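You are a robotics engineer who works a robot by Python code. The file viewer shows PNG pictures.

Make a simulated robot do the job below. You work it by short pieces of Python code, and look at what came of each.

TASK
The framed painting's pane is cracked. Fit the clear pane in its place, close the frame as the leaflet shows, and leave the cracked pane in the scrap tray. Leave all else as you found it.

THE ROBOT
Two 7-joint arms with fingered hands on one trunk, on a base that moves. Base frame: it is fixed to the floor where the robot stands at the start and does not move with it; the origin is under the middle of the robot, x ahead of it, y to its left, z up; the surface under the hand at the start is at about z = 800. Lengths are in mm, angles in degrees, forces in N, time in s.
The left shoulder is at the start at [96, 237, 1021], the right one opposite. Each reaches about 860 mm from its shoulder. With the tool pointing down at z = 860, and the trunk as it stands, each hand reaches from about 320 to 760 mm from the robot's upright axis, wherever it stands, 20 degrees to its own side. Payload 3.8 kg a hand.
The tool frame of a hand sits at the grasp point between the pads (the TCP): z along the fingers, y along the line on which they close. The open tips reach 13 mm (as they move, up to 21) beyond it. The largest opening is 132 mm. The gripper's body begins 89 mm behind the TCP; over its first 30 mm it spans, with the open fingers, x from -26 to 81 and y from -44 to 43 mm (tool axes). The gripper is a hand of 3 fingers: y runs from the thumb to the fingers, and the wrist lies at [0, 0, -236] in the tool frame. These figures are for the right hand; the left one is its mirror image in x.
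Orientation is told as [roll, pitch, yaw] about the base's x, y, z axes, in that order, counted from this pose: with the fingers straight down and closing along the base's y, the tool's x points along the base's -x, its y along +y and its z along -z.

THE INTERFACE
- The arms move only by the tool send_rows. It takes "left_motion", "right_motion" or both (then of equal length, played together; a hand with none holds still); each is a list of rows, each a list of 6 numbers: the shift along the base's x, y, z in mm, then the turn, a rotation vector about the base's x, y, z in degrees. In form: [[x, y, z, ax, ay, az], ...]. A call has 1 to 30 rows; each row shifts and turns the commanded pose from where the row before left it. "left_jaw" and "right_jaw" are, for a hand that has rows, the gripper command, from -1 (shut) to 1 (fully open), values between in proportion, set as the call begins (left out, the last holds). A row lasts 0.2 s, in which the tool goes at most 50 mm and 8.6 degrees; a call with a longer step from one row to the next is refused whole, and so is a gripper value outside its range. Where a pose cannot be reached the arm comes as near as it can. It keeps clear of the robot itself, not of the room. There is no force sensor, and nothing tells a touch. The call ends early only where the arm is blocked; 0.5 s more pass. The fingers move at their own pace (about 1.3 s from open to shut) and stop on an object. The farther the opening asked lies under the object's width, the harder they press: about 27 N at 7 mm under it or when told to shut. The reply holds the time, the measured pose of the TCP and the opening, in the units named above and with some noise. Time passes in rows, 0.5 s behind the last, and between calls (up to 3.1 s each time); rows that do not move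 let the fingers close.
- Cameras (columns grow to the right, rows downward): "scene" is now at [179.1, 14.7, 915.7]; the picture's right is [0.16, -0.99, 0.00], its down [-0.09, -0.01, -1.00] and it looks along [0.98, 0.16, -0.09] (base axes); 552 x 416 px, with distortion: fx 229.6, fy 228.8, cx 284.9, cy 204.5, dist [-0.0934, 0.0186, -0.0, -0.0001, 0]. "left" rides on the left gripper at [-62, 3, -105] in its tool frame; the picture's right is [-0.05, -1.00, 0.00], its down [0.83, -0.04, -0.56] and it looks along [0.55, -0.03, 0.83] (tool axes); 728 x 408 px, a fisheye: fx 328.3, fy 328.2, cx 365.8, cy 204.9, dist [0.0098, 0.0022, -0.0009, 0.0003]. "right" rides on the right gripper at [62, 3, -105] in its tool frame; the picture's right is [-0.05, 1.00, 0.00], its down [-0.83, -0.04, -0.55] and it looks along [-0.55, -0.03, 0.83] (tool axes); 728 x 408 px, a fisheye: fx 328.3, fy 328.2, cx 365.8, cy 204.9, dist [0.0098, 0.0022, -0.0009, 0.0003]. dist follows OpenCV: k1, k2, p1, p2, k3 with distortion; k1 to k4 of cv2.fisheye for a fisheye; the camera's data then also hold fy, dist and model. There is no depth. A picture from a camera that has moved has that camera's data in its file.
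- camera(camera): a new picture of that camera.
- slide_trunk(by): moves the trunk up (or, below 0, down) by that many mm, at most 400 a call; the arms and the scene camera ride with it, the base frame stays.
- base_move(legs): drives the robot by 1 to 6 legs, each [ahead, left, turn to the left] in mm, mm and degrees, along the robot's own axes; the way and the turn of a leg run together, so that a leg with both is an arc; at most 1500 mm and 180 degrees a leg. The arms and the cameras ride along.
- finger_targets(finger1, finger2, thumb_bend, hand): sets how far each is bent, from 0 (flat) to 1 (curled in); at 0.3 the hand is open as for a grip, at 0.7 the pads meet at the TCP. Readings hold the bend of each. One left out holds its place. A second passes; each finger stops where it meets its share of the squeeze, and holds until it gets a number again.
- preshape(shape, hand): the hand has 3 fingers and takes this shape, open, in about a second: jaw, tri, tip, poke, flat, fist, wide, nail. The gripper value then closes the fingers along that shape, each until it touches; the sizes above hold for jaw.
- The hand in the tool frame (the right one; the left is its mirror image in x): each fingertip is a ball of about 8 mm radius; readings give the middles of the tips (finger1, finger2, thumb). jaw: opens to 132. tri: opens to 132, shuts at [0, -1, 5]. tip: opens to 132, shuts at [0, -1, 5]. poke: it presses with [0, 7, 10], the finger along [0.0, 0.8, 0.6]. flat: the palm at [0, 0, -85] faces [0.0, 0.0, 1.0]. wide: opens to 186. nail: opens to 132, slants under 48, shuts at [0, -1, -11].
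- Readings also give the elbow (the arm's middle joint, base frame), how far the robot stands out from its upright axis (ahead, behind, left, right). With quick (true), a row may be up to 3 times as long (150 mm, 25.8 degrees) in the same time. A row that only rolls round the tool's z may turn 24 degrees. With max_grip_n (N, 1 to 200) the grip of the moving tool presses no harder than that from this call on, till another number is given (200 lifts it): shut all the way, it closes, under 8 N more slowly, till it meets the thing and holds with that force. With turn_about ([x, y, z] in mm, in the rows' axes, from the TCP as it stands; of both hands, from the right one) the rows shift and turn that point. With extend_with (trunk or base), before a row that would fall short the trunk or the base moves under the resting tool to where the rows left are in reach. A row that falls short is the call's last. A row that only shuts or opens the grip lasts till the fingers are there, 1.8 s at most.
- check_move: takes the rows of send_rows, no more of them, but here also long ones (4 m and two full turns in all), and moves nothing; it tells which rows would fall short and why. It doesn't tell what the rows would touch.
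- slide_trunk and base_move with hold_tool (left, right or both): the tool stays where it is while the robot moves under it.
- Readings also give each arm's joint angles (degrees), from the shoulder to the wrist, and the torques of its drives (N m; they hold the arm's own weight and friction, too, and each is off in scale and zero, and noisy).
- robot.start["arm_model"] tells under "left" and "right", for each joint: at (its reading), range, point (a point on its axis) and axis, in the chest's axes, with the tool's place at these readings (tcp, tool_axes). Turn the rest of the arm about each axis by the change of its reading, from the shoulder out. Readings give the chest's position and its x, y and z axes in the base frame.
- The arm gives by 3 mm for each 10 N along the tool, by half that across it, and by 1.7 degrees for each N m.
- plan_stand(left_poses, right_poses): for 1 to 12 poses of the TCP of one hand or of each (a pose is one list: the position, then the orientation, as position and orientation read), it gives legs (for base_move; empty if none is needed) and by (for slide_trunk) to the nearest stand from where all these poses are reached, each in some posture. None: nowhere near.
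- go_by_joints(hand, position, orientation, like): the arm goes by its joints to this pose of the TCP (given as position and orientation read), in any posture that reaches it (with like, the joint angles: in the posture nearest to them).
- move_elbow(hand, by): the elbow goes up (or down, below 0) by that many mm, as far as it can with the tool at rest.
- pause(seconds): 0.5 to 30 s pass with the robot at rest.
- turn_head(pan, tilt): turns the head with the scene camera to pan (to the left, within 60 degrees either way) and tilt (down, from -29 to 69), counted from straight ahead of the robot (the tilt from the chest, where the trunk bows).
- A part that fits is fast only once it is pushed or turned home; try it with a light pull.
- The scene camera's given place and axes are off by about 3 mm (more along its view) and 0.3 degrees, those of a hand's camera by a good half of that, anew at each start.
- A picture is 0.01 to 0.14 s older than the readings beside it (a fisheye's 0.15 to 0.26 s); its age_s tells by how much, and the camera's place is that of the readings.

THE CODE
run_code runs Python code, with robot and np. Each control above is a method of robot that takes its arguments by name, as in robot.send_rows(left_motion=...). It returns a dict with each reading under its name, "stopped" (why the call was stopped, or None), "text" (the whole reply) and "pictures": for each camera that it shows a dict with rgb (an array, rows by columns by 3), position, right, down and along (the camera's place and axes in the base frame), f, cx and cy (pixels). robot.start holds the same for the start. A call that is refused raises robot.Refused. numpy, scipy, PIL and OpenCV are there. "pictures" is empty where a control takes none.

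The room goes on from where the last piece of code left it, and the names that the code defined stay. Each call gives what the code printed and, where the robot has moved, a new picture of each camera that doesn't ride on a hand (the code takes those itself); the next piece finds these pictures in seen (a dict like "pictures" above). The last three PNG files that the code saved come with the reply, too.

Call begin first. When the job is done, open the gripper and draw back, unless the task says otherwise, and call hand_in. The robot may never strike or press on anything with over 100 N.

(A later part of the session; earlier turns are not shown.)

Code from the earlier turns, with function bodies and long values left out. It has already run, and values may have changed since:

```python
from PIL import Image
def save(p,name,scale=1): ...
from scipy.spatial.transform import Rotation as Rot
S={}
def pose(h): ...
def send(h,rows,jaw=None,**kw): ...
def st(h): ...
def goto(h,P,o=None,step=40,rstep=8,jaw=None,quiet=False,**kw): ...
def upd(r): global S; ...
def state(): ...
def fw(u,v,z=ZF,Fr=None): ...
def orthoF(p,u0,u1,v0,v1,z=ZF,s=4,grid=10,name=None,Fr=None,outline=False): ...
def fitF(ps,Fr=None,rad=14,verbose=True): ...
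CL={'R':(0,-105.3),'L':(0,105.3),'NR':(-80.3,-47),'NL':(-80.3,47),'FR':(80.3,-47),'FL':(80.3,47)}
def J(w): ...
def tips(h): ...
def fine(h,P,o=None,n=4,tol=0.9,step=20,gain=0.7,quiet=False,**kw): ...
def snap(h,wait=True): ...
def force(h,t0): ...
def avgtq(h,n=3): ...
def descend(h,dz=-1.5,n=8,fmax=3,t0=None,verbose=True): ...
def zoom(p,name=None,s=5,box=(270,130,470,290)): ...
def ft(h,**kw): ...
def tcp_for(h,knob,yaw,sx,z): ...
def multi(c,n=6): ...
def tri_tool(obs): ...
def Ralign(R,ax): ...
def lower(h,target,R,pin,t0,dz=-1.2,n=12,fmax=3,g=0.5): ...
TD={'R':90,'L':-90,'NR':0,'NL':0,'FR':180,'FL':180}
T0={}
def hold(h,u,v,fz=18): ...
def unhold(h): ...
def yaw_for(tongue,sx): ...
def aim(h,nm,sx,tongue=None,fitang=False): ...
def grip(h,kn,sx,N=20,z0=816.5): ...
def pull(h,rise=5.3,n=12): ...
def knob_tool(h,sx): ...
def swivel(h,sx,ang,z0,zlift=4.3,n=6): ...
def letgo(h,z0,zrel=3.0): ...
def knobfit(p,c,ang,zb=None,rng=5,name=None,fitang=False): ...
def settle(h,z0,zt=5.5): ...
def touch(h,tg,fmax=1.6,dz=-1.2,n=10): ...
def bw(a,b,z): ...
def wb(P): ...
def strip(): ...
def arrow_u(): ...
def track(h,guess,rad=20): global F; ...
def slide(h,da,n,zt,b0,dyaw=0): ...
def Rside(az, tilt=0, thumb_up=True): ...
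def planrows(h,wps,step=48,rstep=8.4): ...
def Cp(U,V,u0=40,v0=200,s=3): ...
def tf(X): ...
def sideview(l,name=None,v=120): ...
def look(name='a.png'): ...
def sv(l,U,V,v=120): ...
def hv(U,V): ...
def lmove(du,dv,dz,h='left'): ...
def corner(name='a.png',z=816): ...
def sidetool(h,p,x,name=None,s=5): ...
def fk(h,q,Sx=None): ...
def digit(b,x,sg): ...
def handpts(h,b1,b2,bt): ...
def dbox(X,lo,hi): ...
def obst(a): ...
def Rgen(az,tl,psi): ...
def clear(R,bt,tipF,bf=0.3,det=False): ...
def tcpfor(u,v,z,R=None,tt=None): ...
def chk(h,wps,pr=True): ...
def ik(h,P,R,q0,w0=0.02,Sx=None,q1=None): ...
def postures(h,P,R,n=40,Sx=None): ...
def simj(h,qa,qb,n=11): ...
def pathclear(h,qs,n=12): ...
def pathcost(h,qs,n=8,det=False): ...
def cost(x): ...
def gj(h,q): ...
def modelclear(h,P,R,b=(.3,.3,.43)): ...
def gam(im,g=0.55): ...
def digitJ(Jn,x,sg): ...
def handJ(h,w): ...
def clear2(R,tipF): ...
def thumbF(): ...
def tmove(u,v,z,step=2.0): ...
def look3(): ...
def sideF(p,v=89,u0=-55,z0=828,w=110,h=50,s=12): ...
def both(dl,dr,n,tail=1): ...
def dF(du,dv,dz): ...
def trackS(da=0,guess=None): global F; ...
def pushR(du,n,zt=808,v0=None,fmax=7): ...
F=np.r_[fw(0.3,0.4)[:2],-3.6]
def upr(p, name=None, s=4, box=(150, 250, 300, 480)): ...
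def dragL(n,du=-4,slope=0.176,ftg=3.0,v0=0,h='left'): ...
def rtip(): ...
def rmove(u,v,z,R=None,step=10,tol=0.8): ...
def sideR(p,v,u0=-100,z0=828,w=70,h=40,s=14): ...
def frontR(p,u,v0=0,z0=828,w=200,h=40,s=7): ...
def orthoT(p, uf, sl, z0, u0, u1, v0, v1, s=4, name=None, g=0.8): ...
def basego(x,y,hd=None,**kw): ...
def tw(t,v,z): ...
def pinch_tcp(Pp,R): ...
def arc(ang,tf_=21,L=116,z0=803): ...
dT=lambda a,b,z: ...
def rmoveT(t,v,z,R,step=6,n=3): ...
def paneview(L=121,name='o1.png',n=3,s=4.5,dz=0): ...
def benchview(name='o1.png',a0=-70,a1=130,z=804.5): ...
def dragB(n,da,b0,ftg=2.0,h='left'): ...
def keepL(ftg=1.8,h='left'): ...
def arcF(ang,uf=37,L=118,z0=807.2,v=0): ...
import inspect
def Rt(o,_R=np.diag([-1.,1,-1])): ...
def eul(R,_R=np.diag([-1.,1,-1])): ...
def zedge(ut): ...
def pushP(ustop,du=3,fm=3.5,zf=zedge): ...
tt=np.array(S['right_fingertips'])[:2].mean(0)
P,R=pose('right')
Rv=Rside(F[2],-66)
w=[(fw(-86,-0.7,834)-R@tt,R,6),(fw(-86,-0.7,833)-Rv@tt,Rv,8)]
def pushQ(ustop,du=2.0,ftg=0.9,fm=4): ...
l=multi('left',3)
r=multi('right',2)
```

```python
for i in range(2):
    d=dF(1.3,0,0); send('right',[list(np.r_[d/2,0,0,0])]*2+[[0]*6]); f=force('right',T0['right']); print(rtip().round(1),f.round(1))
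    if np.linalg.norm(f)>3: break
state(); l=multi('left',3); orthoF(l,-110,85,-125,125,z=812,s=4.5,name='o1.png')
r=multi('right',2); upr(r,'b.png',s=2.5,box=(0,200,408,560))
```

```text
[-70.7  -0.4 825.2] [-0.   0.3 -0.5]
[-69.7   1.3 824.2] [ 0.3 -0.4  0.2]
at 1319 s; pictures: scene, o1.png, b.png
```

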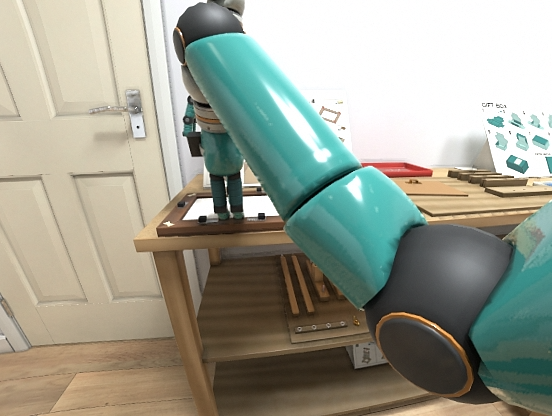

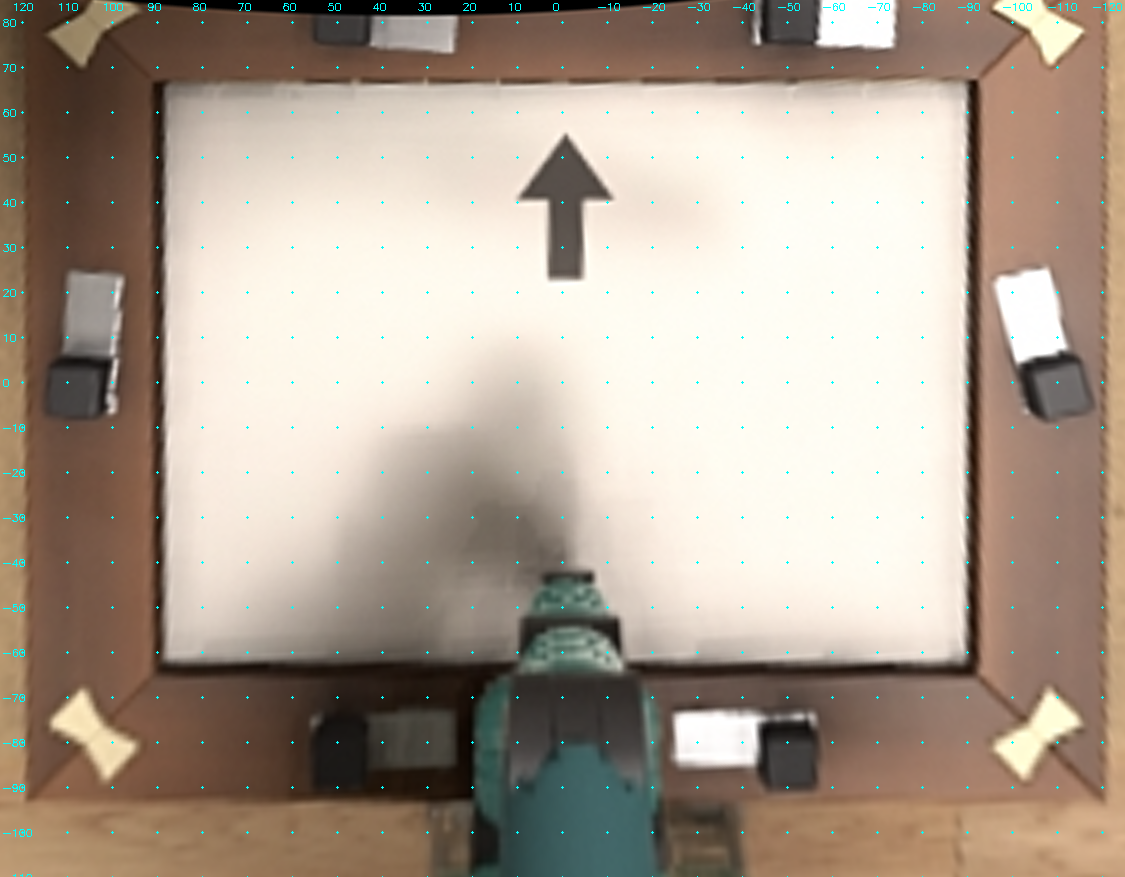

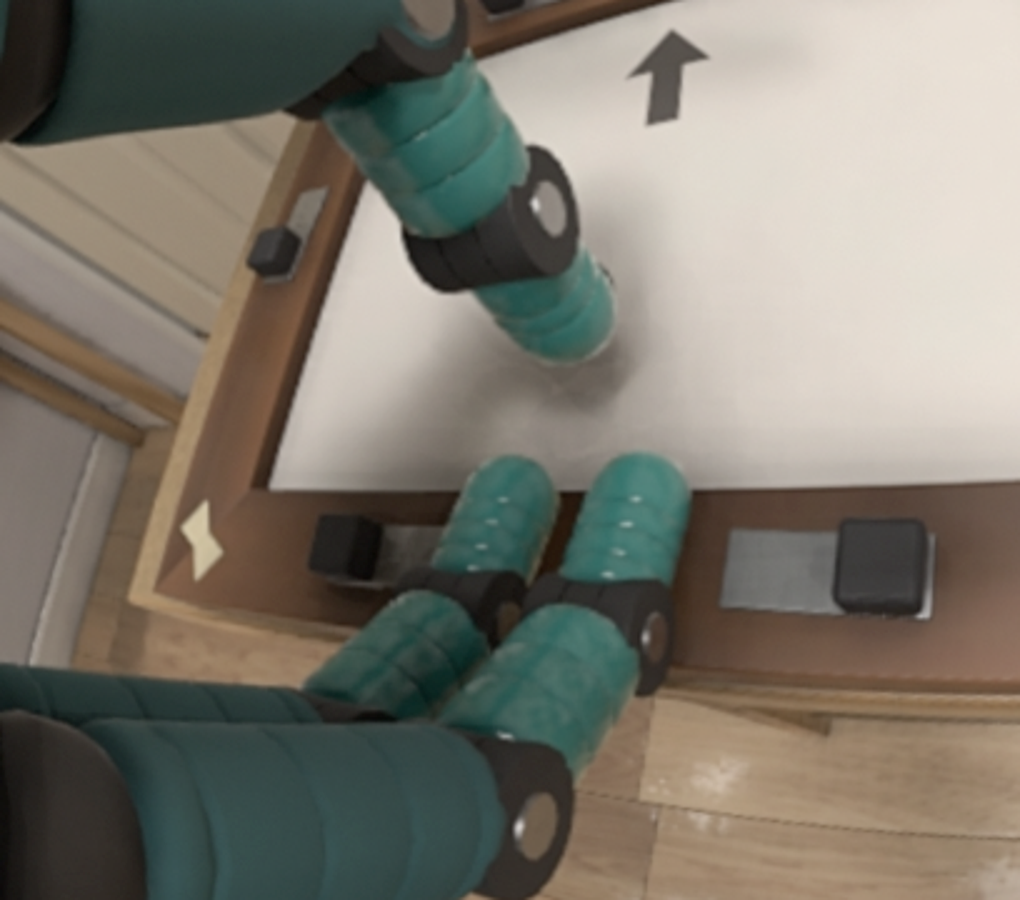

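```python
send('right',[list(np.r_[dF(-1,0,4),0,0,0])]*2+[list(np.r_[dF(-6,0,12),0,0,0])]*2)
P,R=pose('right')
send('right',planrows('right',[(P+[-20,-120,40],R,30)])); st('right')
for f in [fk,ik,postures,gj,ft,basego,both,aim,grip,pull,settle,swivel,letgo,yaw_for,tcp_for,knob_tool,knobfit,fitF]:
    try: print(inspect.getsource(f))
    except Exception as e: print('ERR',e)
print(CL,TD)
print({k:v for k,v in S.items() if k not in('text','pictures')})
```

```text
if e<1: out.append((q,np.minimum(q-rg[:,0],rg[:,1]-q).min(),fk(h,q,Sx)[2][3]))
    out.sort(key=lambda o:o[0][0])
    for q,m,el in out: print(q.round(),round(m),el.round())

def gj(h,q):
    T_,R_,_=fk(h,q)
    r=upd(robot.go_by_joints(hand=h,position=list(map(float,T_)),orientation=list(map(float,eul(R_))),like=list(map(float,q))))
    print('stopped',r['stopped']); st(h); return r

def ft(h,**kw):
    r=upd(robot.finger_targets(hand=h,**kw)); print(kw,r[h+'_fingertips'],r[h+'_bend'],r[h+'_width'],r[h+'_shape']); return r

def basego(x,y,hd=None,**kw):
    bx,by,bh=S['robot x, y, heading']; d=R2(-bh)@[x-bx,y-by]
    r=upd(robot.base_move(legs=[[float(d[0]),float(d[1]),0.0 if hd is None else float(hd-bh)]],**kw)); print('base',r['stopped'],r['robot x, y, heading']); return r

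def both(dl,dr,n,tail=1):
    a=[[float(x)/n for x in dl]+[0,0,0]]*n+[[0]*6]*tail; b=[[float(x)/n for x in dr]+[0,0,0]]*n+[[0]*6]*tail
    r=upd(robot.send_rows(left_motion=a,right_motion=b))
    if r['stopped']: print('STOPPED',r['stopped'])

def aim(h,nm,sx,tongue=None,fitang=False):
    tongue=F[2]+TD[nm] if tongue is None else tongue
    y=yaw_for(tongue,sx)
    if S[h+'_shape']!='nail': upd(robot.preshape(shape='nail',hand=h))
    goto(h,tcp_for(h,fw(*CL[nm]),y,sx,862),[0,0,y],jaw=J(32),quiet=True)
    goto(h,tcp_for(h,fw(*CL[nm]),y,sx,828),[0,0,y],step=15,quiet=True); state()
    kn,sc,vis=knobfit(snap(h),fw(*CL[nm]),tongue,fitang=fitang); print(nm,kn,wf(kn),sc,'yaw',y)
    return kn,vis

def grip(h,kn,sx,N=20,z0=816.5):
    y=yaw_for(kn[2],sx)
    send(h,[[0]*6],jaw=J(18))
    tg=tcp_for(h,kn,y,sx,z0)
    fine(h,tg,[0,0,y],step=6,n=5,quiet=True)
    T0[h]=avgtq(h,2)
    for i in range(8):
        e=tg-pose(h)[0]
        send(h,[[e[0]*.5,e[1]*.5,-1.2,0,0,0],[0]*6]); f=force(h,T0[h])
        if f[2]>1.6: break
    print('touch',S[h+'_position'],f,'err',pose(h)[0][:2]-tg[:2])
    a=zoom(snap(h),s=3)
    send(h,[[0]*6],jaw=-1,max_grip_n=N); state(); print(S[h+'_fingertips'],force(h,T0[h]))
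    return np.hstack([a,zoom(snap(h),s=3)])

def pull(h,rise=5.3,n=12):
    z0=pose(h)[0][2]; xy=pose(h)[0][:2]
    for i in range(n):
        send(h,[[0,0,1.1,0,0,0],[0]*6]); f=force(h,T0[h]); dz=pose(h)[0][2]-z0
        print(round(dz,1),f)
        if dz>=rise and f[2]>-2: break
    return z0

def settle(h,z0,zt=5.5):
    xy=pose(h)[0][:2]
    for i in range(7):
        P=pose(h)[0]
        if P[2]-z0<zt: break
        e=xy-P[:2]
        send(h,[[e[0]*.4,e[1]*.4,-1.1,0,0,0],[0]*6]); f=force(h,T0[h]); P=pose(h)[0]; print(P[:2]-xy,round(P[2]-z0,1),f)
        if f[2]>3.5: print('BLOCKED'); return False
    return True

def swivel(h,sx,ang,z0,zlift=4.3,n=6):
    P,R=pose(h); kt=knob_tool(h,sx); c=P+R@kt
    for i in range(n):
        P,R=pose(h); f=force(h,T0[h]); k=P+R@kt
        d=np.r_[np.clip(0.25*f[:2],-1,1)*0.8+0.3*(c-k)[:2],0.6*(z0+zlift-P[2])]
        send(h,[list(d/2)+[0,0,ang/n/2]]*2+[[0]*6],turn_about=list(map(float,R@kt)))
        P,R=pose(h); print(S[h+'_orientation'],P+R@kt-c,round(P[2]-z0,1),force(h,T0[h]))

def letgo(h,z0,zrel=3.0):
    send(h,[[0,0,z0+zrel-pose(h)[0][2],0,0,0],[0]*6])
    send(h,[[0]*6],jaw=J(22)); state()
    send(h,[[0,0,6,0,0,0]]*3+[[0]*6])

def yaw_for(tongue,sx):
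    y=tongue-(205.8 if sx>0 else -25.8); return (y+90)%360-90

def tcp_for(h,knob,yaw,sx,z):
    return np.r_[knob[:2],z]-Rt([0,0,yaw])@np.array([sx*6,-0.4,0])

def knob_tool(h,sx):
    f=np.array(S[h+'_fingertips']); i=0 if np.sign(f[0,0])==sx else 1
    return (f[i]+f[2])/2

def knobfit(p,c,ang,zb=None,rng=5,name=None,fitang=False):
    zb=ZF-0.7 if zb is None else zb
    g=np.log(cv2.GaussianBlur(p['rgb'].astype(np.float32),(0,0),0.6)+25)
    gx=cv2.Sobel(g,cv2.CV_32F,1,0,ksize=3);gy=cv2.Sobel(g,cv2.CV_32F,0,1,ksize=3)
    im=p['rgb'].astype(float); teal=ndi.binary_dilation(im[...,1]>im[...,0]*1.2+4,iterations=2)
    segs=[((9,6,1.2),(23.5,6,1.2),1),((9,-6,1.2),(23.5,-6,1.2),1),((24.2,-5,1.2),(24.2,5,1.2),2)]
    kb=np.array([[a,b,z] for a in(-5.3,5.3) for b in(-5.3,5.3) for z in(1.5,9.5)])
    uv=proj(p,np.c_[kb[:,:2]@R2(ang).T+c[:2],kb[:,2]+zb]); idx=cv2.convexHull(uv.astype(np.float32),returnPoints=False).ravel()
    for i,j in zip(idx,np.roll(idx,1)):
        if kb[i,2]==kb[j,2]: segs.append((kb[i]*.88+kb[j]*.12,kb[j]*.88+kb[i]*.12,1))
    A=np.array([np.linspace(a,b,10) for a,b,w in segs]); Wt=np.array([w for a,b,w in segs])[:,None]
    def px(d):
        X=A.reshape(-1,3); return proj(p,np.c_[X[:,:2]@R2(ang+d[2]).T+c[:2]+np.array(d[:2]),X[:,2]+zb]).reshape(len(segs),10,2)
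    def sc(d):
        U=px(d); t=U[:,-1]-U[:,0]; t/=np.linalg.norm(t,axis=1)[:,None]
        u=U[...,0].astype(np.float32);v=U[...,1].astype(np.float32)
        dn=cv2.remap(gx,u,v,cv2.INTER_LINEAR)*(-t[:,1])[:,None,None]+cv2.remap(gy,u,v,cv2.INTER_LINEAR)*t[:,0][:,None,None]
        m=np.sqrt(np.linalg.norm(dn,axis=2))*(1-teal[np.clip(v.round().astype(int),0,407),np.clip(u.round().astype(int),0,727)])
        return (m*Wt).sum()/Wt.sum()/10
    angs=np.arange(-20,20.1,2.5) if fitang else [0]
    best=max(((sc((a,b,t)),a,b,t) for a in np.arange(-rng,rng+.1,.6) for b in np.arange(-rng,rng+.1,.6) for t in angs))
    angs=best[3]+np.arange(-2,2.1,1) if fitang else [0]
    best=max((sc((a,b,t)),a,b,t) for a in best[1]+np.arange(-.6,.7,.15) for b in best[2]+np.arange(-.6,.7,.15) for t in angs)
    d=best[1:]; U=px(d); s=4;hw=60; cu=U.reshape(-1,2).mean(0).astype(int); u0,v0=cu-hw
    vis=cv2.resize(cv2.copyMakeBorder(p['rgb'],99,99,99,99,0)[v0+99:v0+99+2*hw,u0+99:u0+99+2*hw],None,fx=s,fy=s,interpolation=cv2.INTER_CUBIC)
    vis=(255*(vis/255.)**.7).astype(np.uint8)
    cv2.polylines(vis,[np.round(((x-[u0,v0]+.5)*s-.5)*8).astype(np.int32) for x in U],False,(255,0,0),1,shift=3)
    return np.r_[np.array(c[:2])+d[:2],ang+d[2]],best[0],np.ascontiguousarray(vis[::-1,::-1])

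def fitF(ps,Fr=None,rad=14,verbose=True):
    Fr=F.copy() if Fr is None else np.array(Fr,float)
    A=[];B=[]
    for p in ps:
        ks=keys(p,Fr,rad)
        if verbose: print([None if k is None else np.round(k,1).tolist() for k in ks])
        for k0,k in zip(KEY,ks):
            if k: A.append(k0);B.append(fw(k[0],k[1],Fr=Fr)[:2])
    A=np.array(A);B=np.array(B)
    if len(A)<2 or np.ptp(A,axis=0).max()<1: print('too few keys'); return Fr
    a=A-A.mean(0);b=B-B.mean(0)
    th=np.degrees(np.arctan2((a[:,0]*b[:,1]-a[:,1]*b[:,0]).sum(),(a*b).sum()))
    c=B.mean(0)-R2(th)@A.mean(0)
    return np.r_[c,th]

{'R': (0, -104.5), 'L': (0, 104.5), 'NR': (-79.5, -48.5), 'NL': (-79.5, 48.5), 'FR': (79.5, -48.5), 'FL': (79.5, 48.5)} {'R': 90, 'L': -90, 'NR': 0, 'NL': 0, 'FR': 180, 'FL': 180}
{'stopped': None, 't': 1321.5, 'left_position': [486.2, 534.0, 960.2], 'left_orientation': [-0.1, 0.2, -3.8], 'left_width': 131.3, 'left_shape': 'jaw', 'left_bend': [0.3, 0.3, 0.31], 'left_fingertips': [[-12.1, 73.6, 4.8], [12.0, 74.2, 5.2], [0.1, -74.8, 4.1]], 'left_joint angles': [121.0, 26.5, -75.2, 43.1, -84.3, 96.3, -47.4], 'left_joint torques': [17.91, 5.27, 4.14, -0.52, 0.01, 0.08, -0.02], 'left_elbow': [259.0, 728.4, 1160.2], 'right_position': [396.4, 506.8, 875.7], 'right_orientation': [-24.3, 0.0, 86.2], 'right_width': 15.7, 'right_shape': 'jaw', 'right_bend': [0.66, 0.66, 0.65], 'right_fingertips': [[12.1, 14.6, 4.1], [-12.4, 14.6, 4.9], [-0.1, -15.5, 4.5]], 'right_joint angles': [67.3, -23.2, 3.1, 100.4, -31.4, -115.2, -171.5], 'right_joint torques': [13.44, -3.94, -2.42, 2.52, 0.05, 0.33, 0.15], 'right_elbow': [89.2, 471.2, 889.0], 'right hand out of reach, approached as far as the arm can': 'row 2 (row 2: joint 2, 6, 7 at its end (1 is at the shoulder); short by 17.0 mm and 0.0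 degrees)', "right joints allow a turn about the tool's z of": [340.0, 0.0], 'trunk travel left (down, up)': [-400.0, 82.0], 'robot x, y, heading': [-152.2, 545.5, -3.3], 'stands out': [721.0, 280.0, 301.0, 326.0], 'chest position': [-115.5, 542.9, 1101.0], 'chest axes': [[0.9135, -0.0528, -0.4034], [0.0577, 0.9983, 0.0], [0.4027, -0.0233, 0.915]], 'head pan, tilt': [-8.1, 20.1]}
at 1321 s; pictures: scene
```

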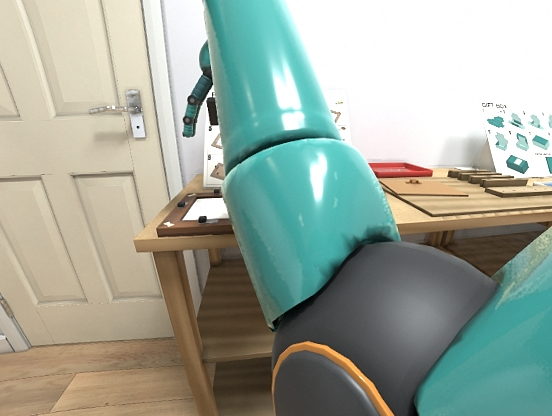

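```python
P,R=pose('right')
Rw=Rside(F[2],-40)
chk('right',[(P+[0,0,15],Rw),(np.array([380,330,930.]),Rw),(np.array([380,330,930.]),Rt([0,0,86]))])
```

```text
5 every row is in reach
at 1321 s; pictures: scene
```

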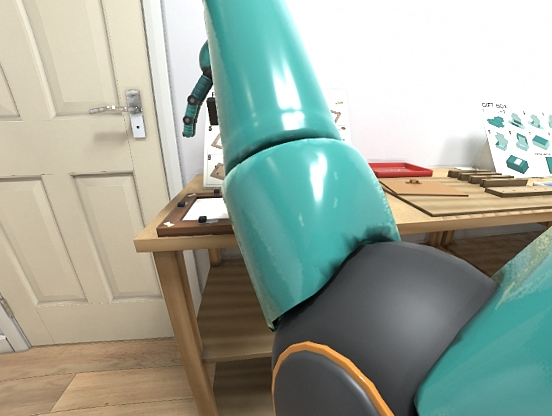

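```python
send('right',planrows('right',[(P+[0,0,15],Rw,20),(np.array([370,300,950.]),Rw,35)],rstep=6)); st('right')
postures('right',np.array([380,300,950.]),Rt([0,0,80]),n=30)
print(robot.start['right_joint angles'],robot.start['left_joint angles'],robot.start['right_position'],robot.start['right_orientation'])
```

```text
right 1324.4 [370.9, 300.3, 952.8] [-49.7, 0.0, 86.1] w 15.8 q [52.9, 26.5, -2.1, 136.7, 13.5, -114.0, -152.1] elb [88.6, 189.6, 852.3]
[ 90.  56. -38.  93. -98. 114.  58.] 1 [ 177.  115. 1069.]
[  90.   56.  -38.   92.   82. -114. -122.] 1 [ 177.  115. 1069.]
[  90.   56.  -38.   92.   82. -114. -122.] 1 [ 177.  115. 1069.]
[ 91.  57. -39.  93. -97. 113.  59.] 2 [ 176.  114. 1072.]
[ 95.  61. -48.  93. -92. 107.  59.] 8 [ 171.  105. 1098.]
[ 101.   64.  -57.   93.   93. -102. -121.] 13 [ 167.  100. 1123.]
[ 115.  -20.   79.   93.  -81. -114.  140.] 1 [ 181.  490. 1069.]
[ 115.  -20.   79.   93.  -81. -114.  140.] 1 [ 181.  490. 1069.]
[ 115.  -20.   79.   93.  -81. -114.  140.] 1 [ 181.  490. 1069.]
[115. -20.  79.  93.  99. 114. -40.] 1 [ 181.  490. 1069.]
[115. -20.  79.  93.  99. 114. -40.] 1 [ 181.  490. 1069.]
[115. -20.  79.  93.  99. 114. -40.] 1 [ 181.  490. 1069.]
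[115.  68. -79.  93. -78.  90.  57.] 25 [ 158.  100. 1180.]
[116. -20.  81.  93.  98. 113. -40.] 2 [ 180.  492. 1075.]
[ 122.  -20.   90.   93.  -87. -107.  140.] 3 [ 176.  501. 1100.]
[126.  68. -95.  93. -71.  83.  55.] 32 [ 152.  109. 1215.]
[156.  -3. 146.  92.  58.  69. -31.] 1 [ 149.  467. 1277.]
[156.  -3. 146.  92.  58.  69. -31.] 1 [ 149.  467. 1277.]
[136.0, 46.7, -49.6, 104.9, 119.9, -115.2, 10.0] [91.6, 98.1, -13.8, 128.7, -51.6, 115.2, -21.4] [369.9, -36.6, 1060.2] [0.0, 0.0, 0.0]
at 1324 s; pictures: scene
```

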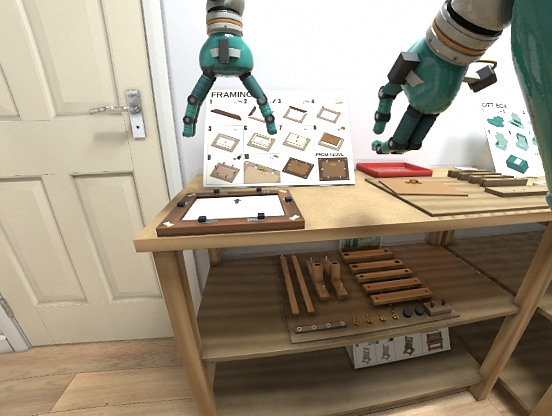

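```python
q,e=ik('right',np.array([370,300,960.]),Rt([0,0,80]),np.array([115,68,-79,93,102,-90,-123.]),0.01); print(q.round(),e)
try:
    gj('right',q)
except robot.Refused as ex: print('refused',ex)
print(S['chest position'],S['chest axes'])
```

```text
[ 116.   69.  -79.   96.  103.  -91. -121.] 0.00016478373345171882
stopped None
right 1327.3 [369.1, 300.8, 959.2] [0.0, -0.1, 79.8] w 15.8 q [112.6, 68.8, -74.6, 95.3, 101.4, -93.0, -120.9] elb [152.2, 94.3, 1175.2]
[-116.8, 544.2, 1101.9] [[0.9149, -0.0529, -0.4003], [0.0577, 0.9983, 0.0], [0.3996, -0.0231, 0.9164]]
at 1327 s; pictures: scene
```

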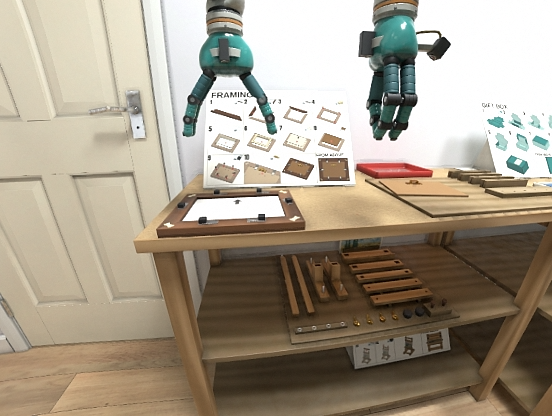

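```python
goto('left',[330,640,960],[0,0,F[2]],step=40)
goto('right',[330,250,960],[0,0,80],step=40)
basego(0,540,-3.3); state(); st('left'); st('right'); print(S['stands out'])
```

```text
left 1328.8 [327.7, 638.6, 960.1] [0.0, -0.4, -3.9] w 131.3 q [113.2, 60.8, -70.4, 107.6, -79.0, 93.6, -17.7] elb [226.1, 918.0, 1171.1]
right 1329.7 [329.4, 248.8, 959.6] [-0.3, 0.0, 80.4] w 15.8 q [109.2, 80.3, -72.4, 105.0, 102.4, -92.3, -123.4] elb [102.3, 53.5, 1177.8]
base None [2.3, 537.7, -3.2]
left 1332.0 [480.4, 633.8, 958.9] [0.1, -0.2, -3.8] w 131.3 q [113.2, 60.7, -70.4, 107.4, -78.8, 93.8, -17.8] elb [379.0, 913.6, 1173.3]
right 1332.0 [482.9, 244.3, 959.5] [-0.1, 0.1, 80.3] w 15.8 q [109.3, 80.0, -72.5, 104.7, 102.4, -92.4, -123.4] elb [258.9, 45.7, 1178.1]
[558.0, 280.0, 455.0, 548.0]
at 1332 s; pictures: scene
```

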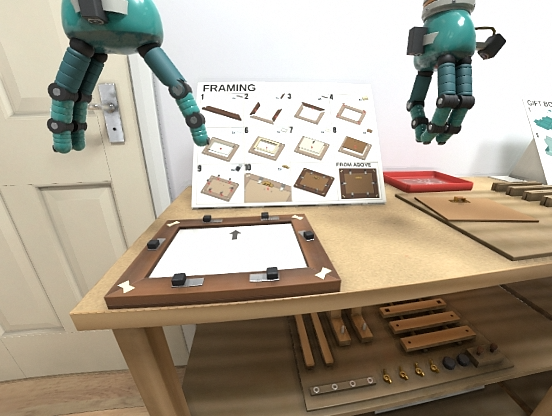

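```python
upd(robot.preshape(shape='nail',hand='right'))
chk('right',[(np.array([560,45,930.]),Rt([0,0,78])),(np.array([565,40,810.]),Rt([0,0,78]))])
goto('right',[555,45,930],[0,0,78],step=40,jaw=J(40)); state()
r=multi('right',3); save(r,'a.png',1.6)
Bk=np.array([530,48,-12.])
orthoF(r,-100,100,-120,120,z=811,s=4.5,name='o1.png',Fr=Bk)
```

```text
3 every row is in reach
right 1334.7 [554.9, 47.4, 930.3] [0.5, -0.1, 78.3] w 49.8 q [101.4, 79.5, -73.1, 65.6, 98.3, -92.0, -161.7] elb [257.3, 41.1, 1153.3]
at 1335 s; pictures: scene, a.png, o1.png
```

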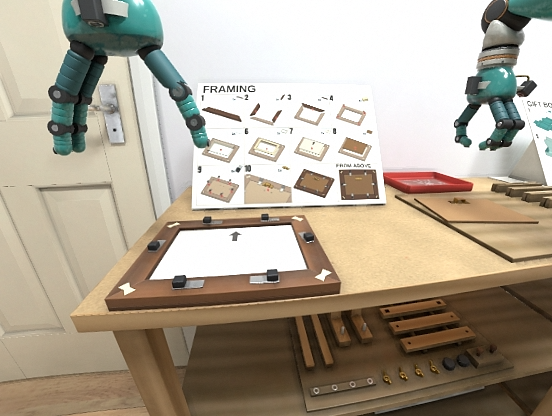

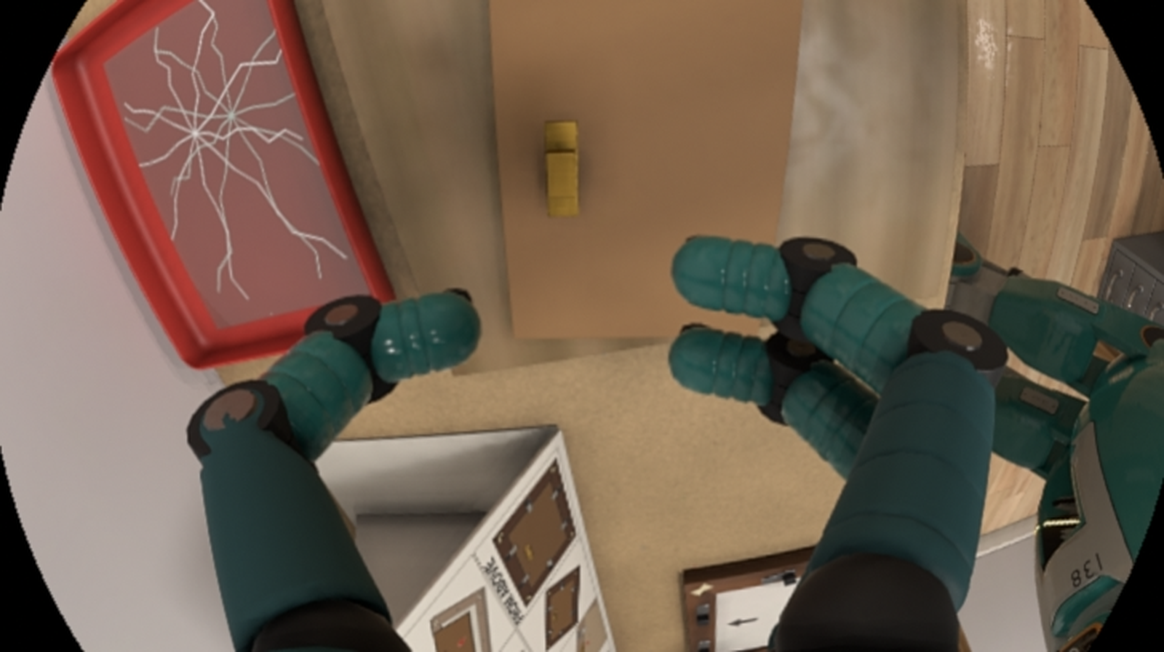

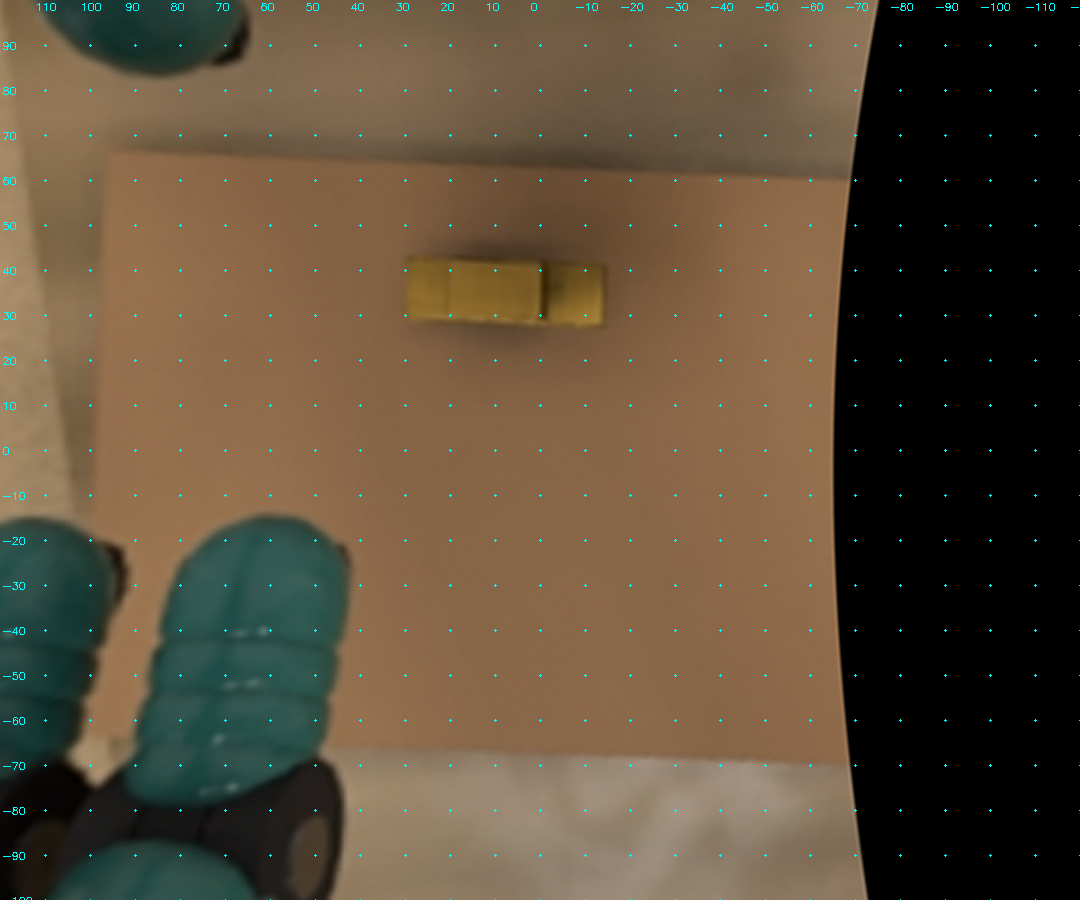

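```python
Hc=fw(35.3,6.5,0,Fr=Bk)[:2]; print(Hc)
yb=-14.2
goto('right',np.r_[Hc,860],[0,0,yb+90],step=25,jaw=J(30),quiet=True); fine('right',np.r_[Hc,845],[0,0,yb+90]); state()
r=multi('right',3); save(r,'a.png',1.6)
Hf=np.r_[Hc,yb]
orthoF(r,-110,45,-70,110,z=814,s=5.5,name='o1.png',Fr=Hf)
orthoF(r,-20,20,-35,35,z=815.5,s=14,grid=5,name='o2.png',Fr=Hf)
```

```text
[565.88  47.02]
right 1339.0 [566.6, 47.4, 844.7] [0.3, -0.1, 75.6] w 28.6 q [94.4, 75.1, -75.7, 62.6, 97.9, -82.2, -160.0] elb [270.2, 47.4, 1118.3]
at 1339 s; pictures: scene, a.png, o1.png, o2.png
```

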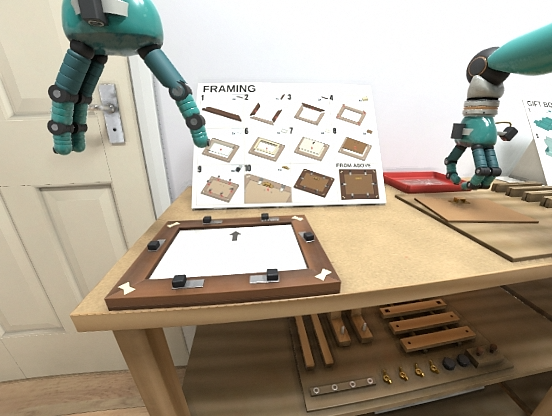

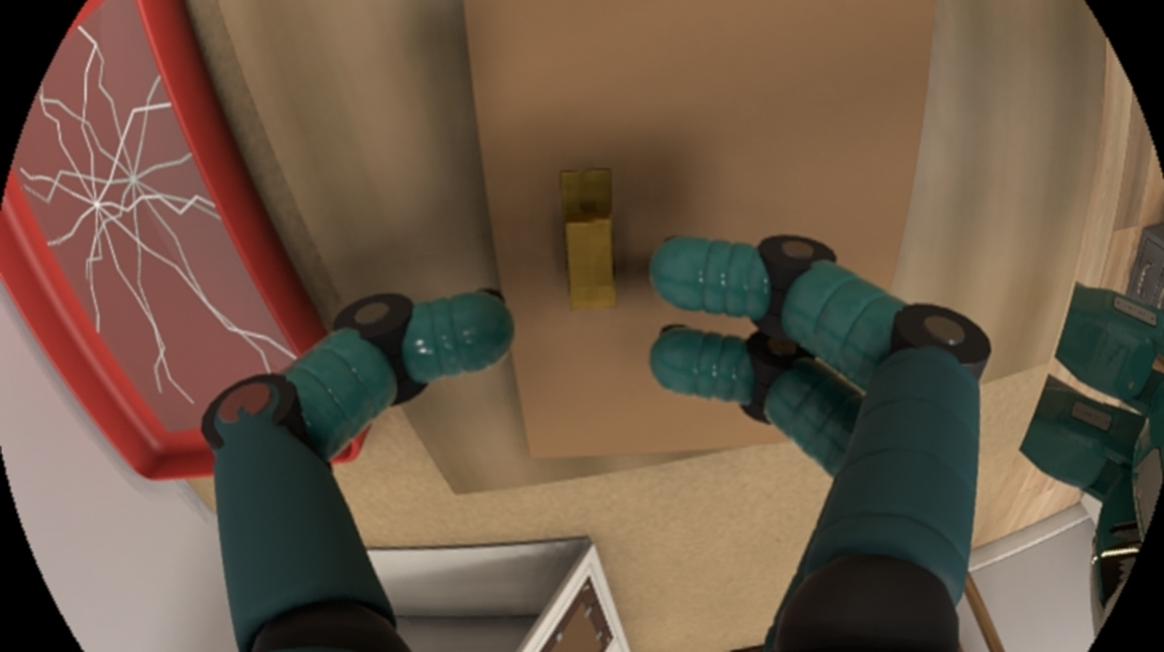

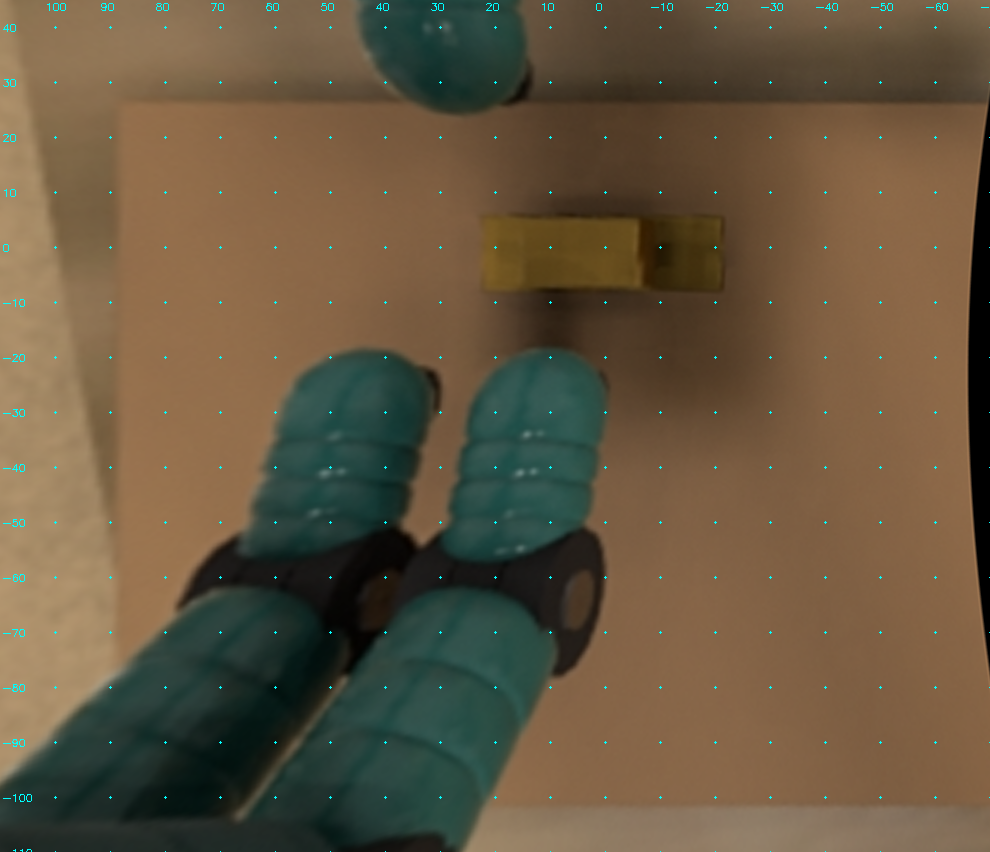

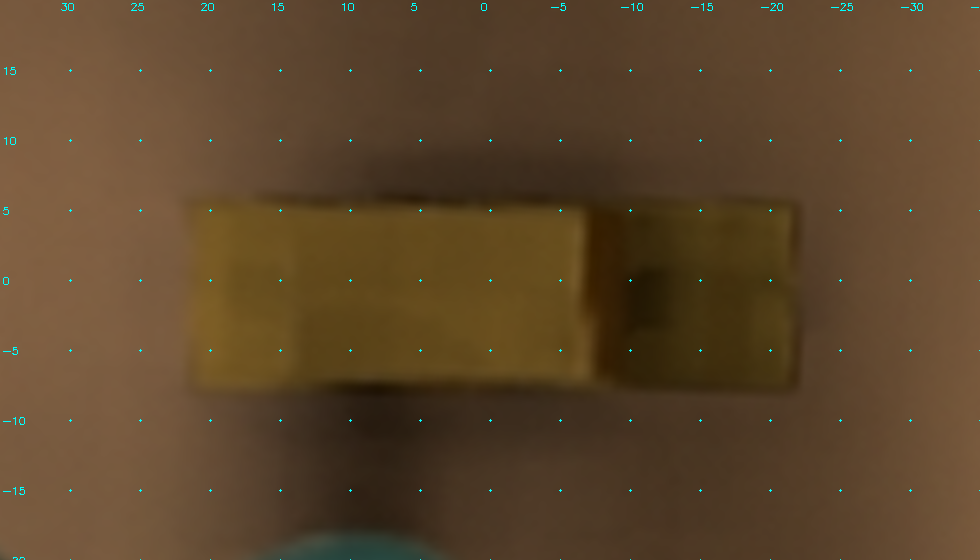

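```python
Hc=fw(-1.0,-0.3,0,Fr=Hf)[:2]; ob=[0,0,yb+90]
send('right',[[0]*6],jaw=J(24))
tg=np.r_[Hc,815.]-Rt(ob)@np.array([0,-0.4,0])
goto('right',tg+[0,0,6],ob,step=10,quiet=True); fine('right',tg,ob,step=4,n=5,tol=0.7)
touch('right',tg,fmax=1.6,dz=-1.1,n=9)
a=zoom(snap('right'),s=3)
send('right',[[0]*6]*2,jaw=-1,max_grip_n=8); state(); print(S['right_fingertips'],S['right_width'],force('right',T0['right']))
Pg=pose('right'); st('right')
Image.fromarray(np.hstack([a,zoom(snap('right'),s=3)])).save('a.png')
```

```text
right 1344.2 [563.8, 48.3, 814.5] [-0.3, 0.1, 75.9] w 24.2 q [91.0, 74.5, -75.4, 63.4, 97.0, -78.5, -159.9] elb [268.2, 46.4, 1105.4]
touch [564.9, 46.8, 809.2] [ 0.36 -0.27  2.09] err [ 0.45 -0.27]
[[11.9, 9.9, -11.3], [-12.0, 11.8, -10.9], [-0.3, -15.0, -13.1]] 8.9 [-1.19 -0.07  1.1 ]
right 1350.7 [563.9, 48.2, 808.7] [-0.2, 0.1, 75.9] w 8.9 q [90.4, 74.1, -75.3, 63.0, 96.9, -78.0, -160.0] elb [267.4, 45.6, 1103.0]
at 1351 s; pictures: scene, a.png
```

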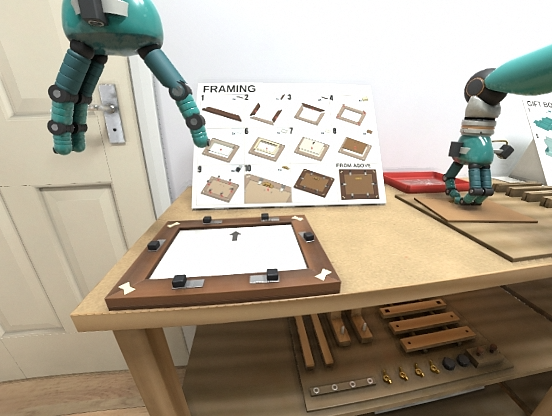

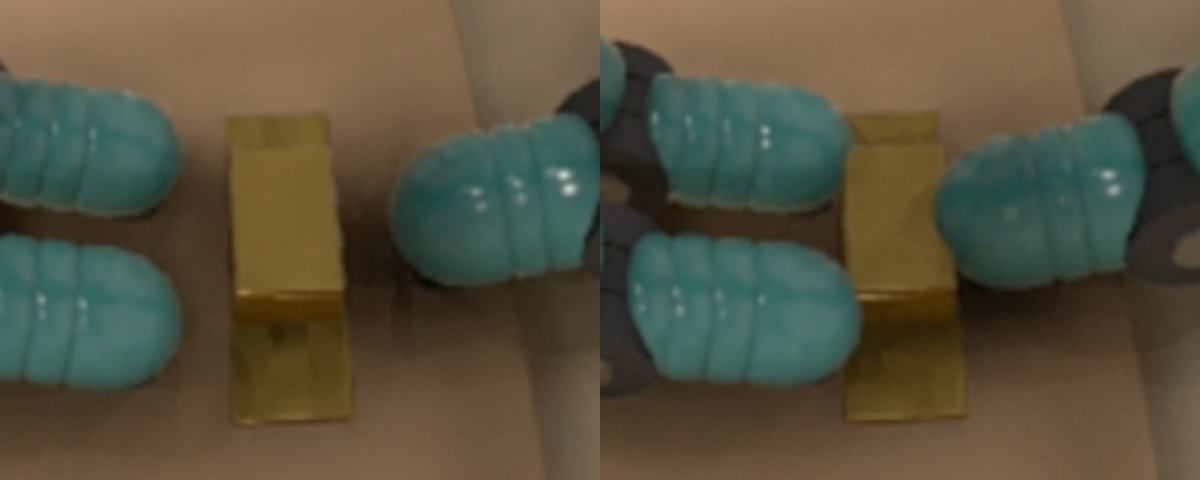

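```python
send('right',[[0,0,2,0,0,0]]*4+[[0]*6]); print(S['right_fingertips'],S['right_width'],force('right',T0['right']))
send('right',[[0,0,5,0,0,0]]*4+[[0]*6]); state(); print(S['right_fingertips'],S['right_width'],force('right',T0['right'])); st('right')
r=multi('right',2); save(r,'a.png',1.6)
upd(robot.turn_head(pan=-25,tilt=10)); s=multi('scene',3)
Image.fromarray(s['rgb'][120:300,230:500]).resize((1080,720),Image.BICUBIC).save('b.png')
```

```text
[[11.9, 9.9, -11.3], [-12.0, 11.8, -10.9], [-0.5, -14.9, -11.4]] 7.9 [ 0.09  0.25 -1.25]
[[12.8, 11.2, -9.6], [-12.0, 11.8, -10.9], [-0.5, -14.9, -11.4]] 7.2 [-0.05 -0.41 -0.06]
right 1354.3 [563.4, 47.0, 835.8] [-0.1, -0.2, 75.6] w 7.2 q [92.3, 75.6, -74.1, 63.9, 97.2, -81.1, -159.6] elb [268.2, 46.4, 1116.2]
at 1356 s; pictures: scene, a.png, b.png
```

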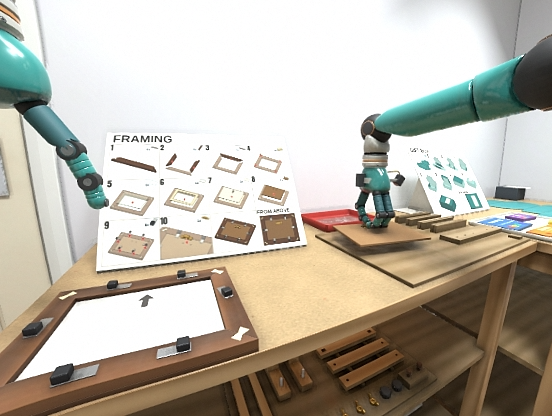

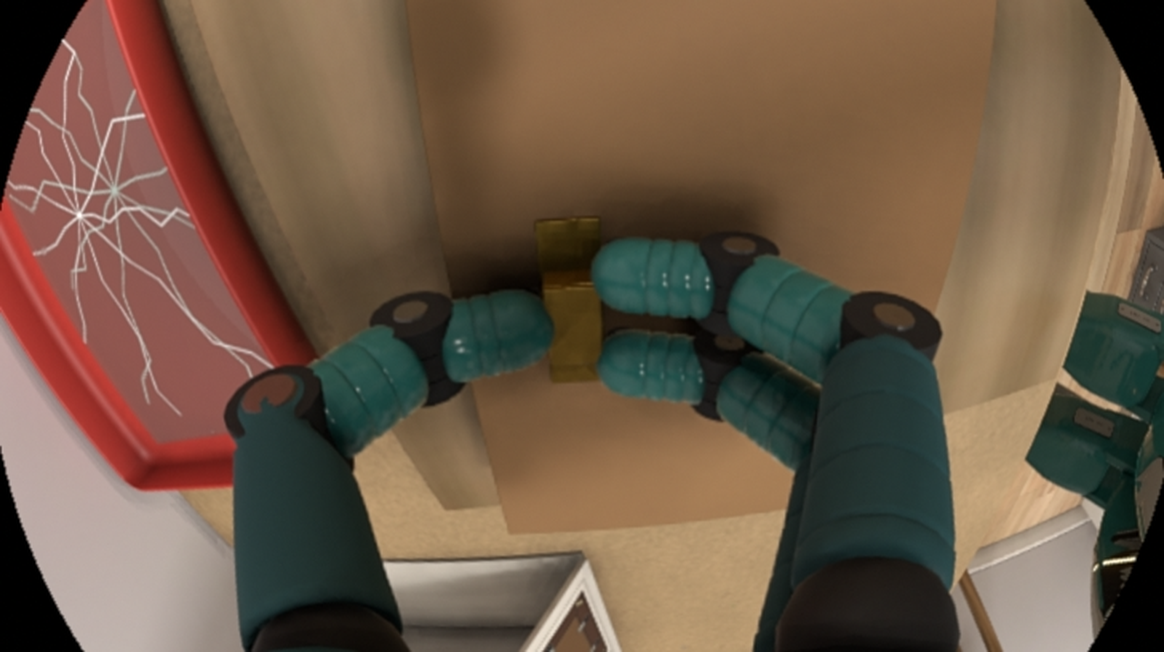

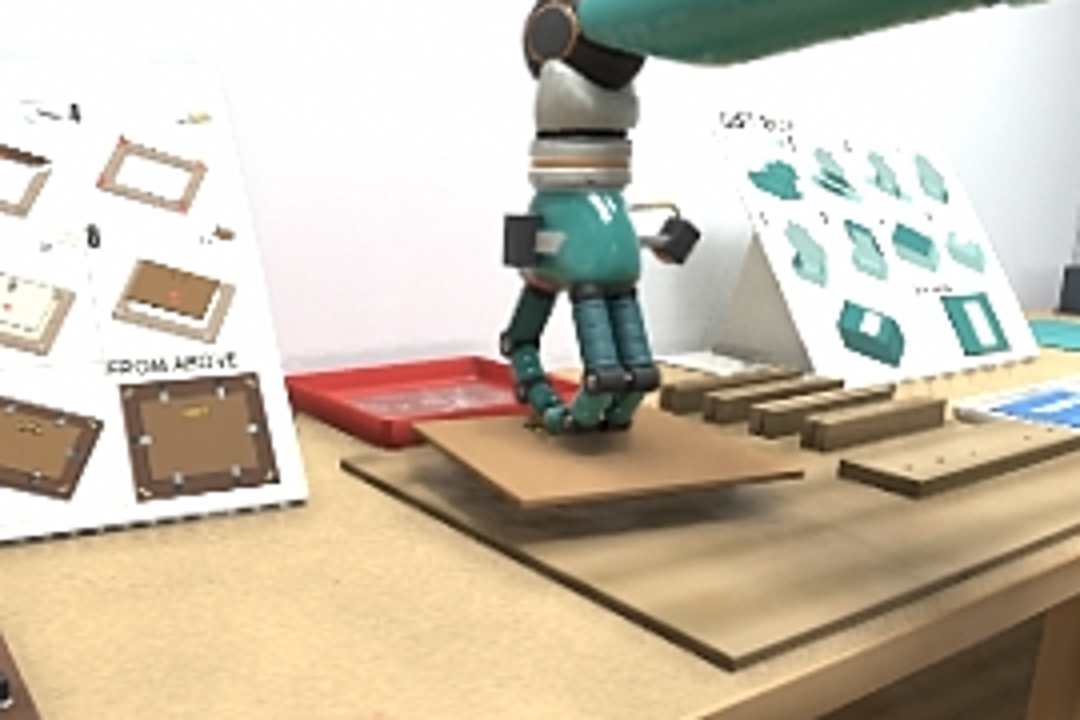

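```python
oO=[0,0,F[2]+90]
chk('left',[(fw(0,185,945),Rt(oO))])
goto('left',fw(0,185,945),oO,step=30,jaw=1)
P,R=pose('right')
w=[(P+[-25,0,8],R,10),(np.array([505,80,852.]),R,14),(np.array([505,280,862.]),Rt([0,0,F[2]+90]),18)]
chk('right',[x[:2] for x in w]+[(fw(37,0,865),Rt(oO)),(fw(37,0,810),Rt(oO))])
send('right',planrows('right',w,rstep=3)); state(); st('right'); print(S['right_fingertips'],S['right_width'])
upd(robot.turn_head(pan=-5,tilt=15))
l=multi('left',3); save(l,'a.png',1.6); r=multi('right',2); save(r,'b.png',1.6)
```

```text
2 every row is in reach
left 1358.8 [485.6, 718.4, 944.0] [0.1, -0.1, 86.4] w 131.3 q [110.8, 74.0, -74.6, 111.1, -78.1, 89.6, 61.9] elb [337.0, 977.1, 1176.9]
7 every row is in reach
right 1363.5 [504.5, 280.1, 861.4] [0.0, 0.3, 86.0] w 7.4 q [101.1, 70.5, -76.5, 101.7, 93.5, -83.0, -125.3] elb [294.4, 70.7, 1135.9]
[[12.0, 10.9, -10.7], [-12.0, 11.8, -10.9], [-0.5, -14.9, -11.4]] 7.4
at 1365 s; pictures: scene, a.png, b.png
```

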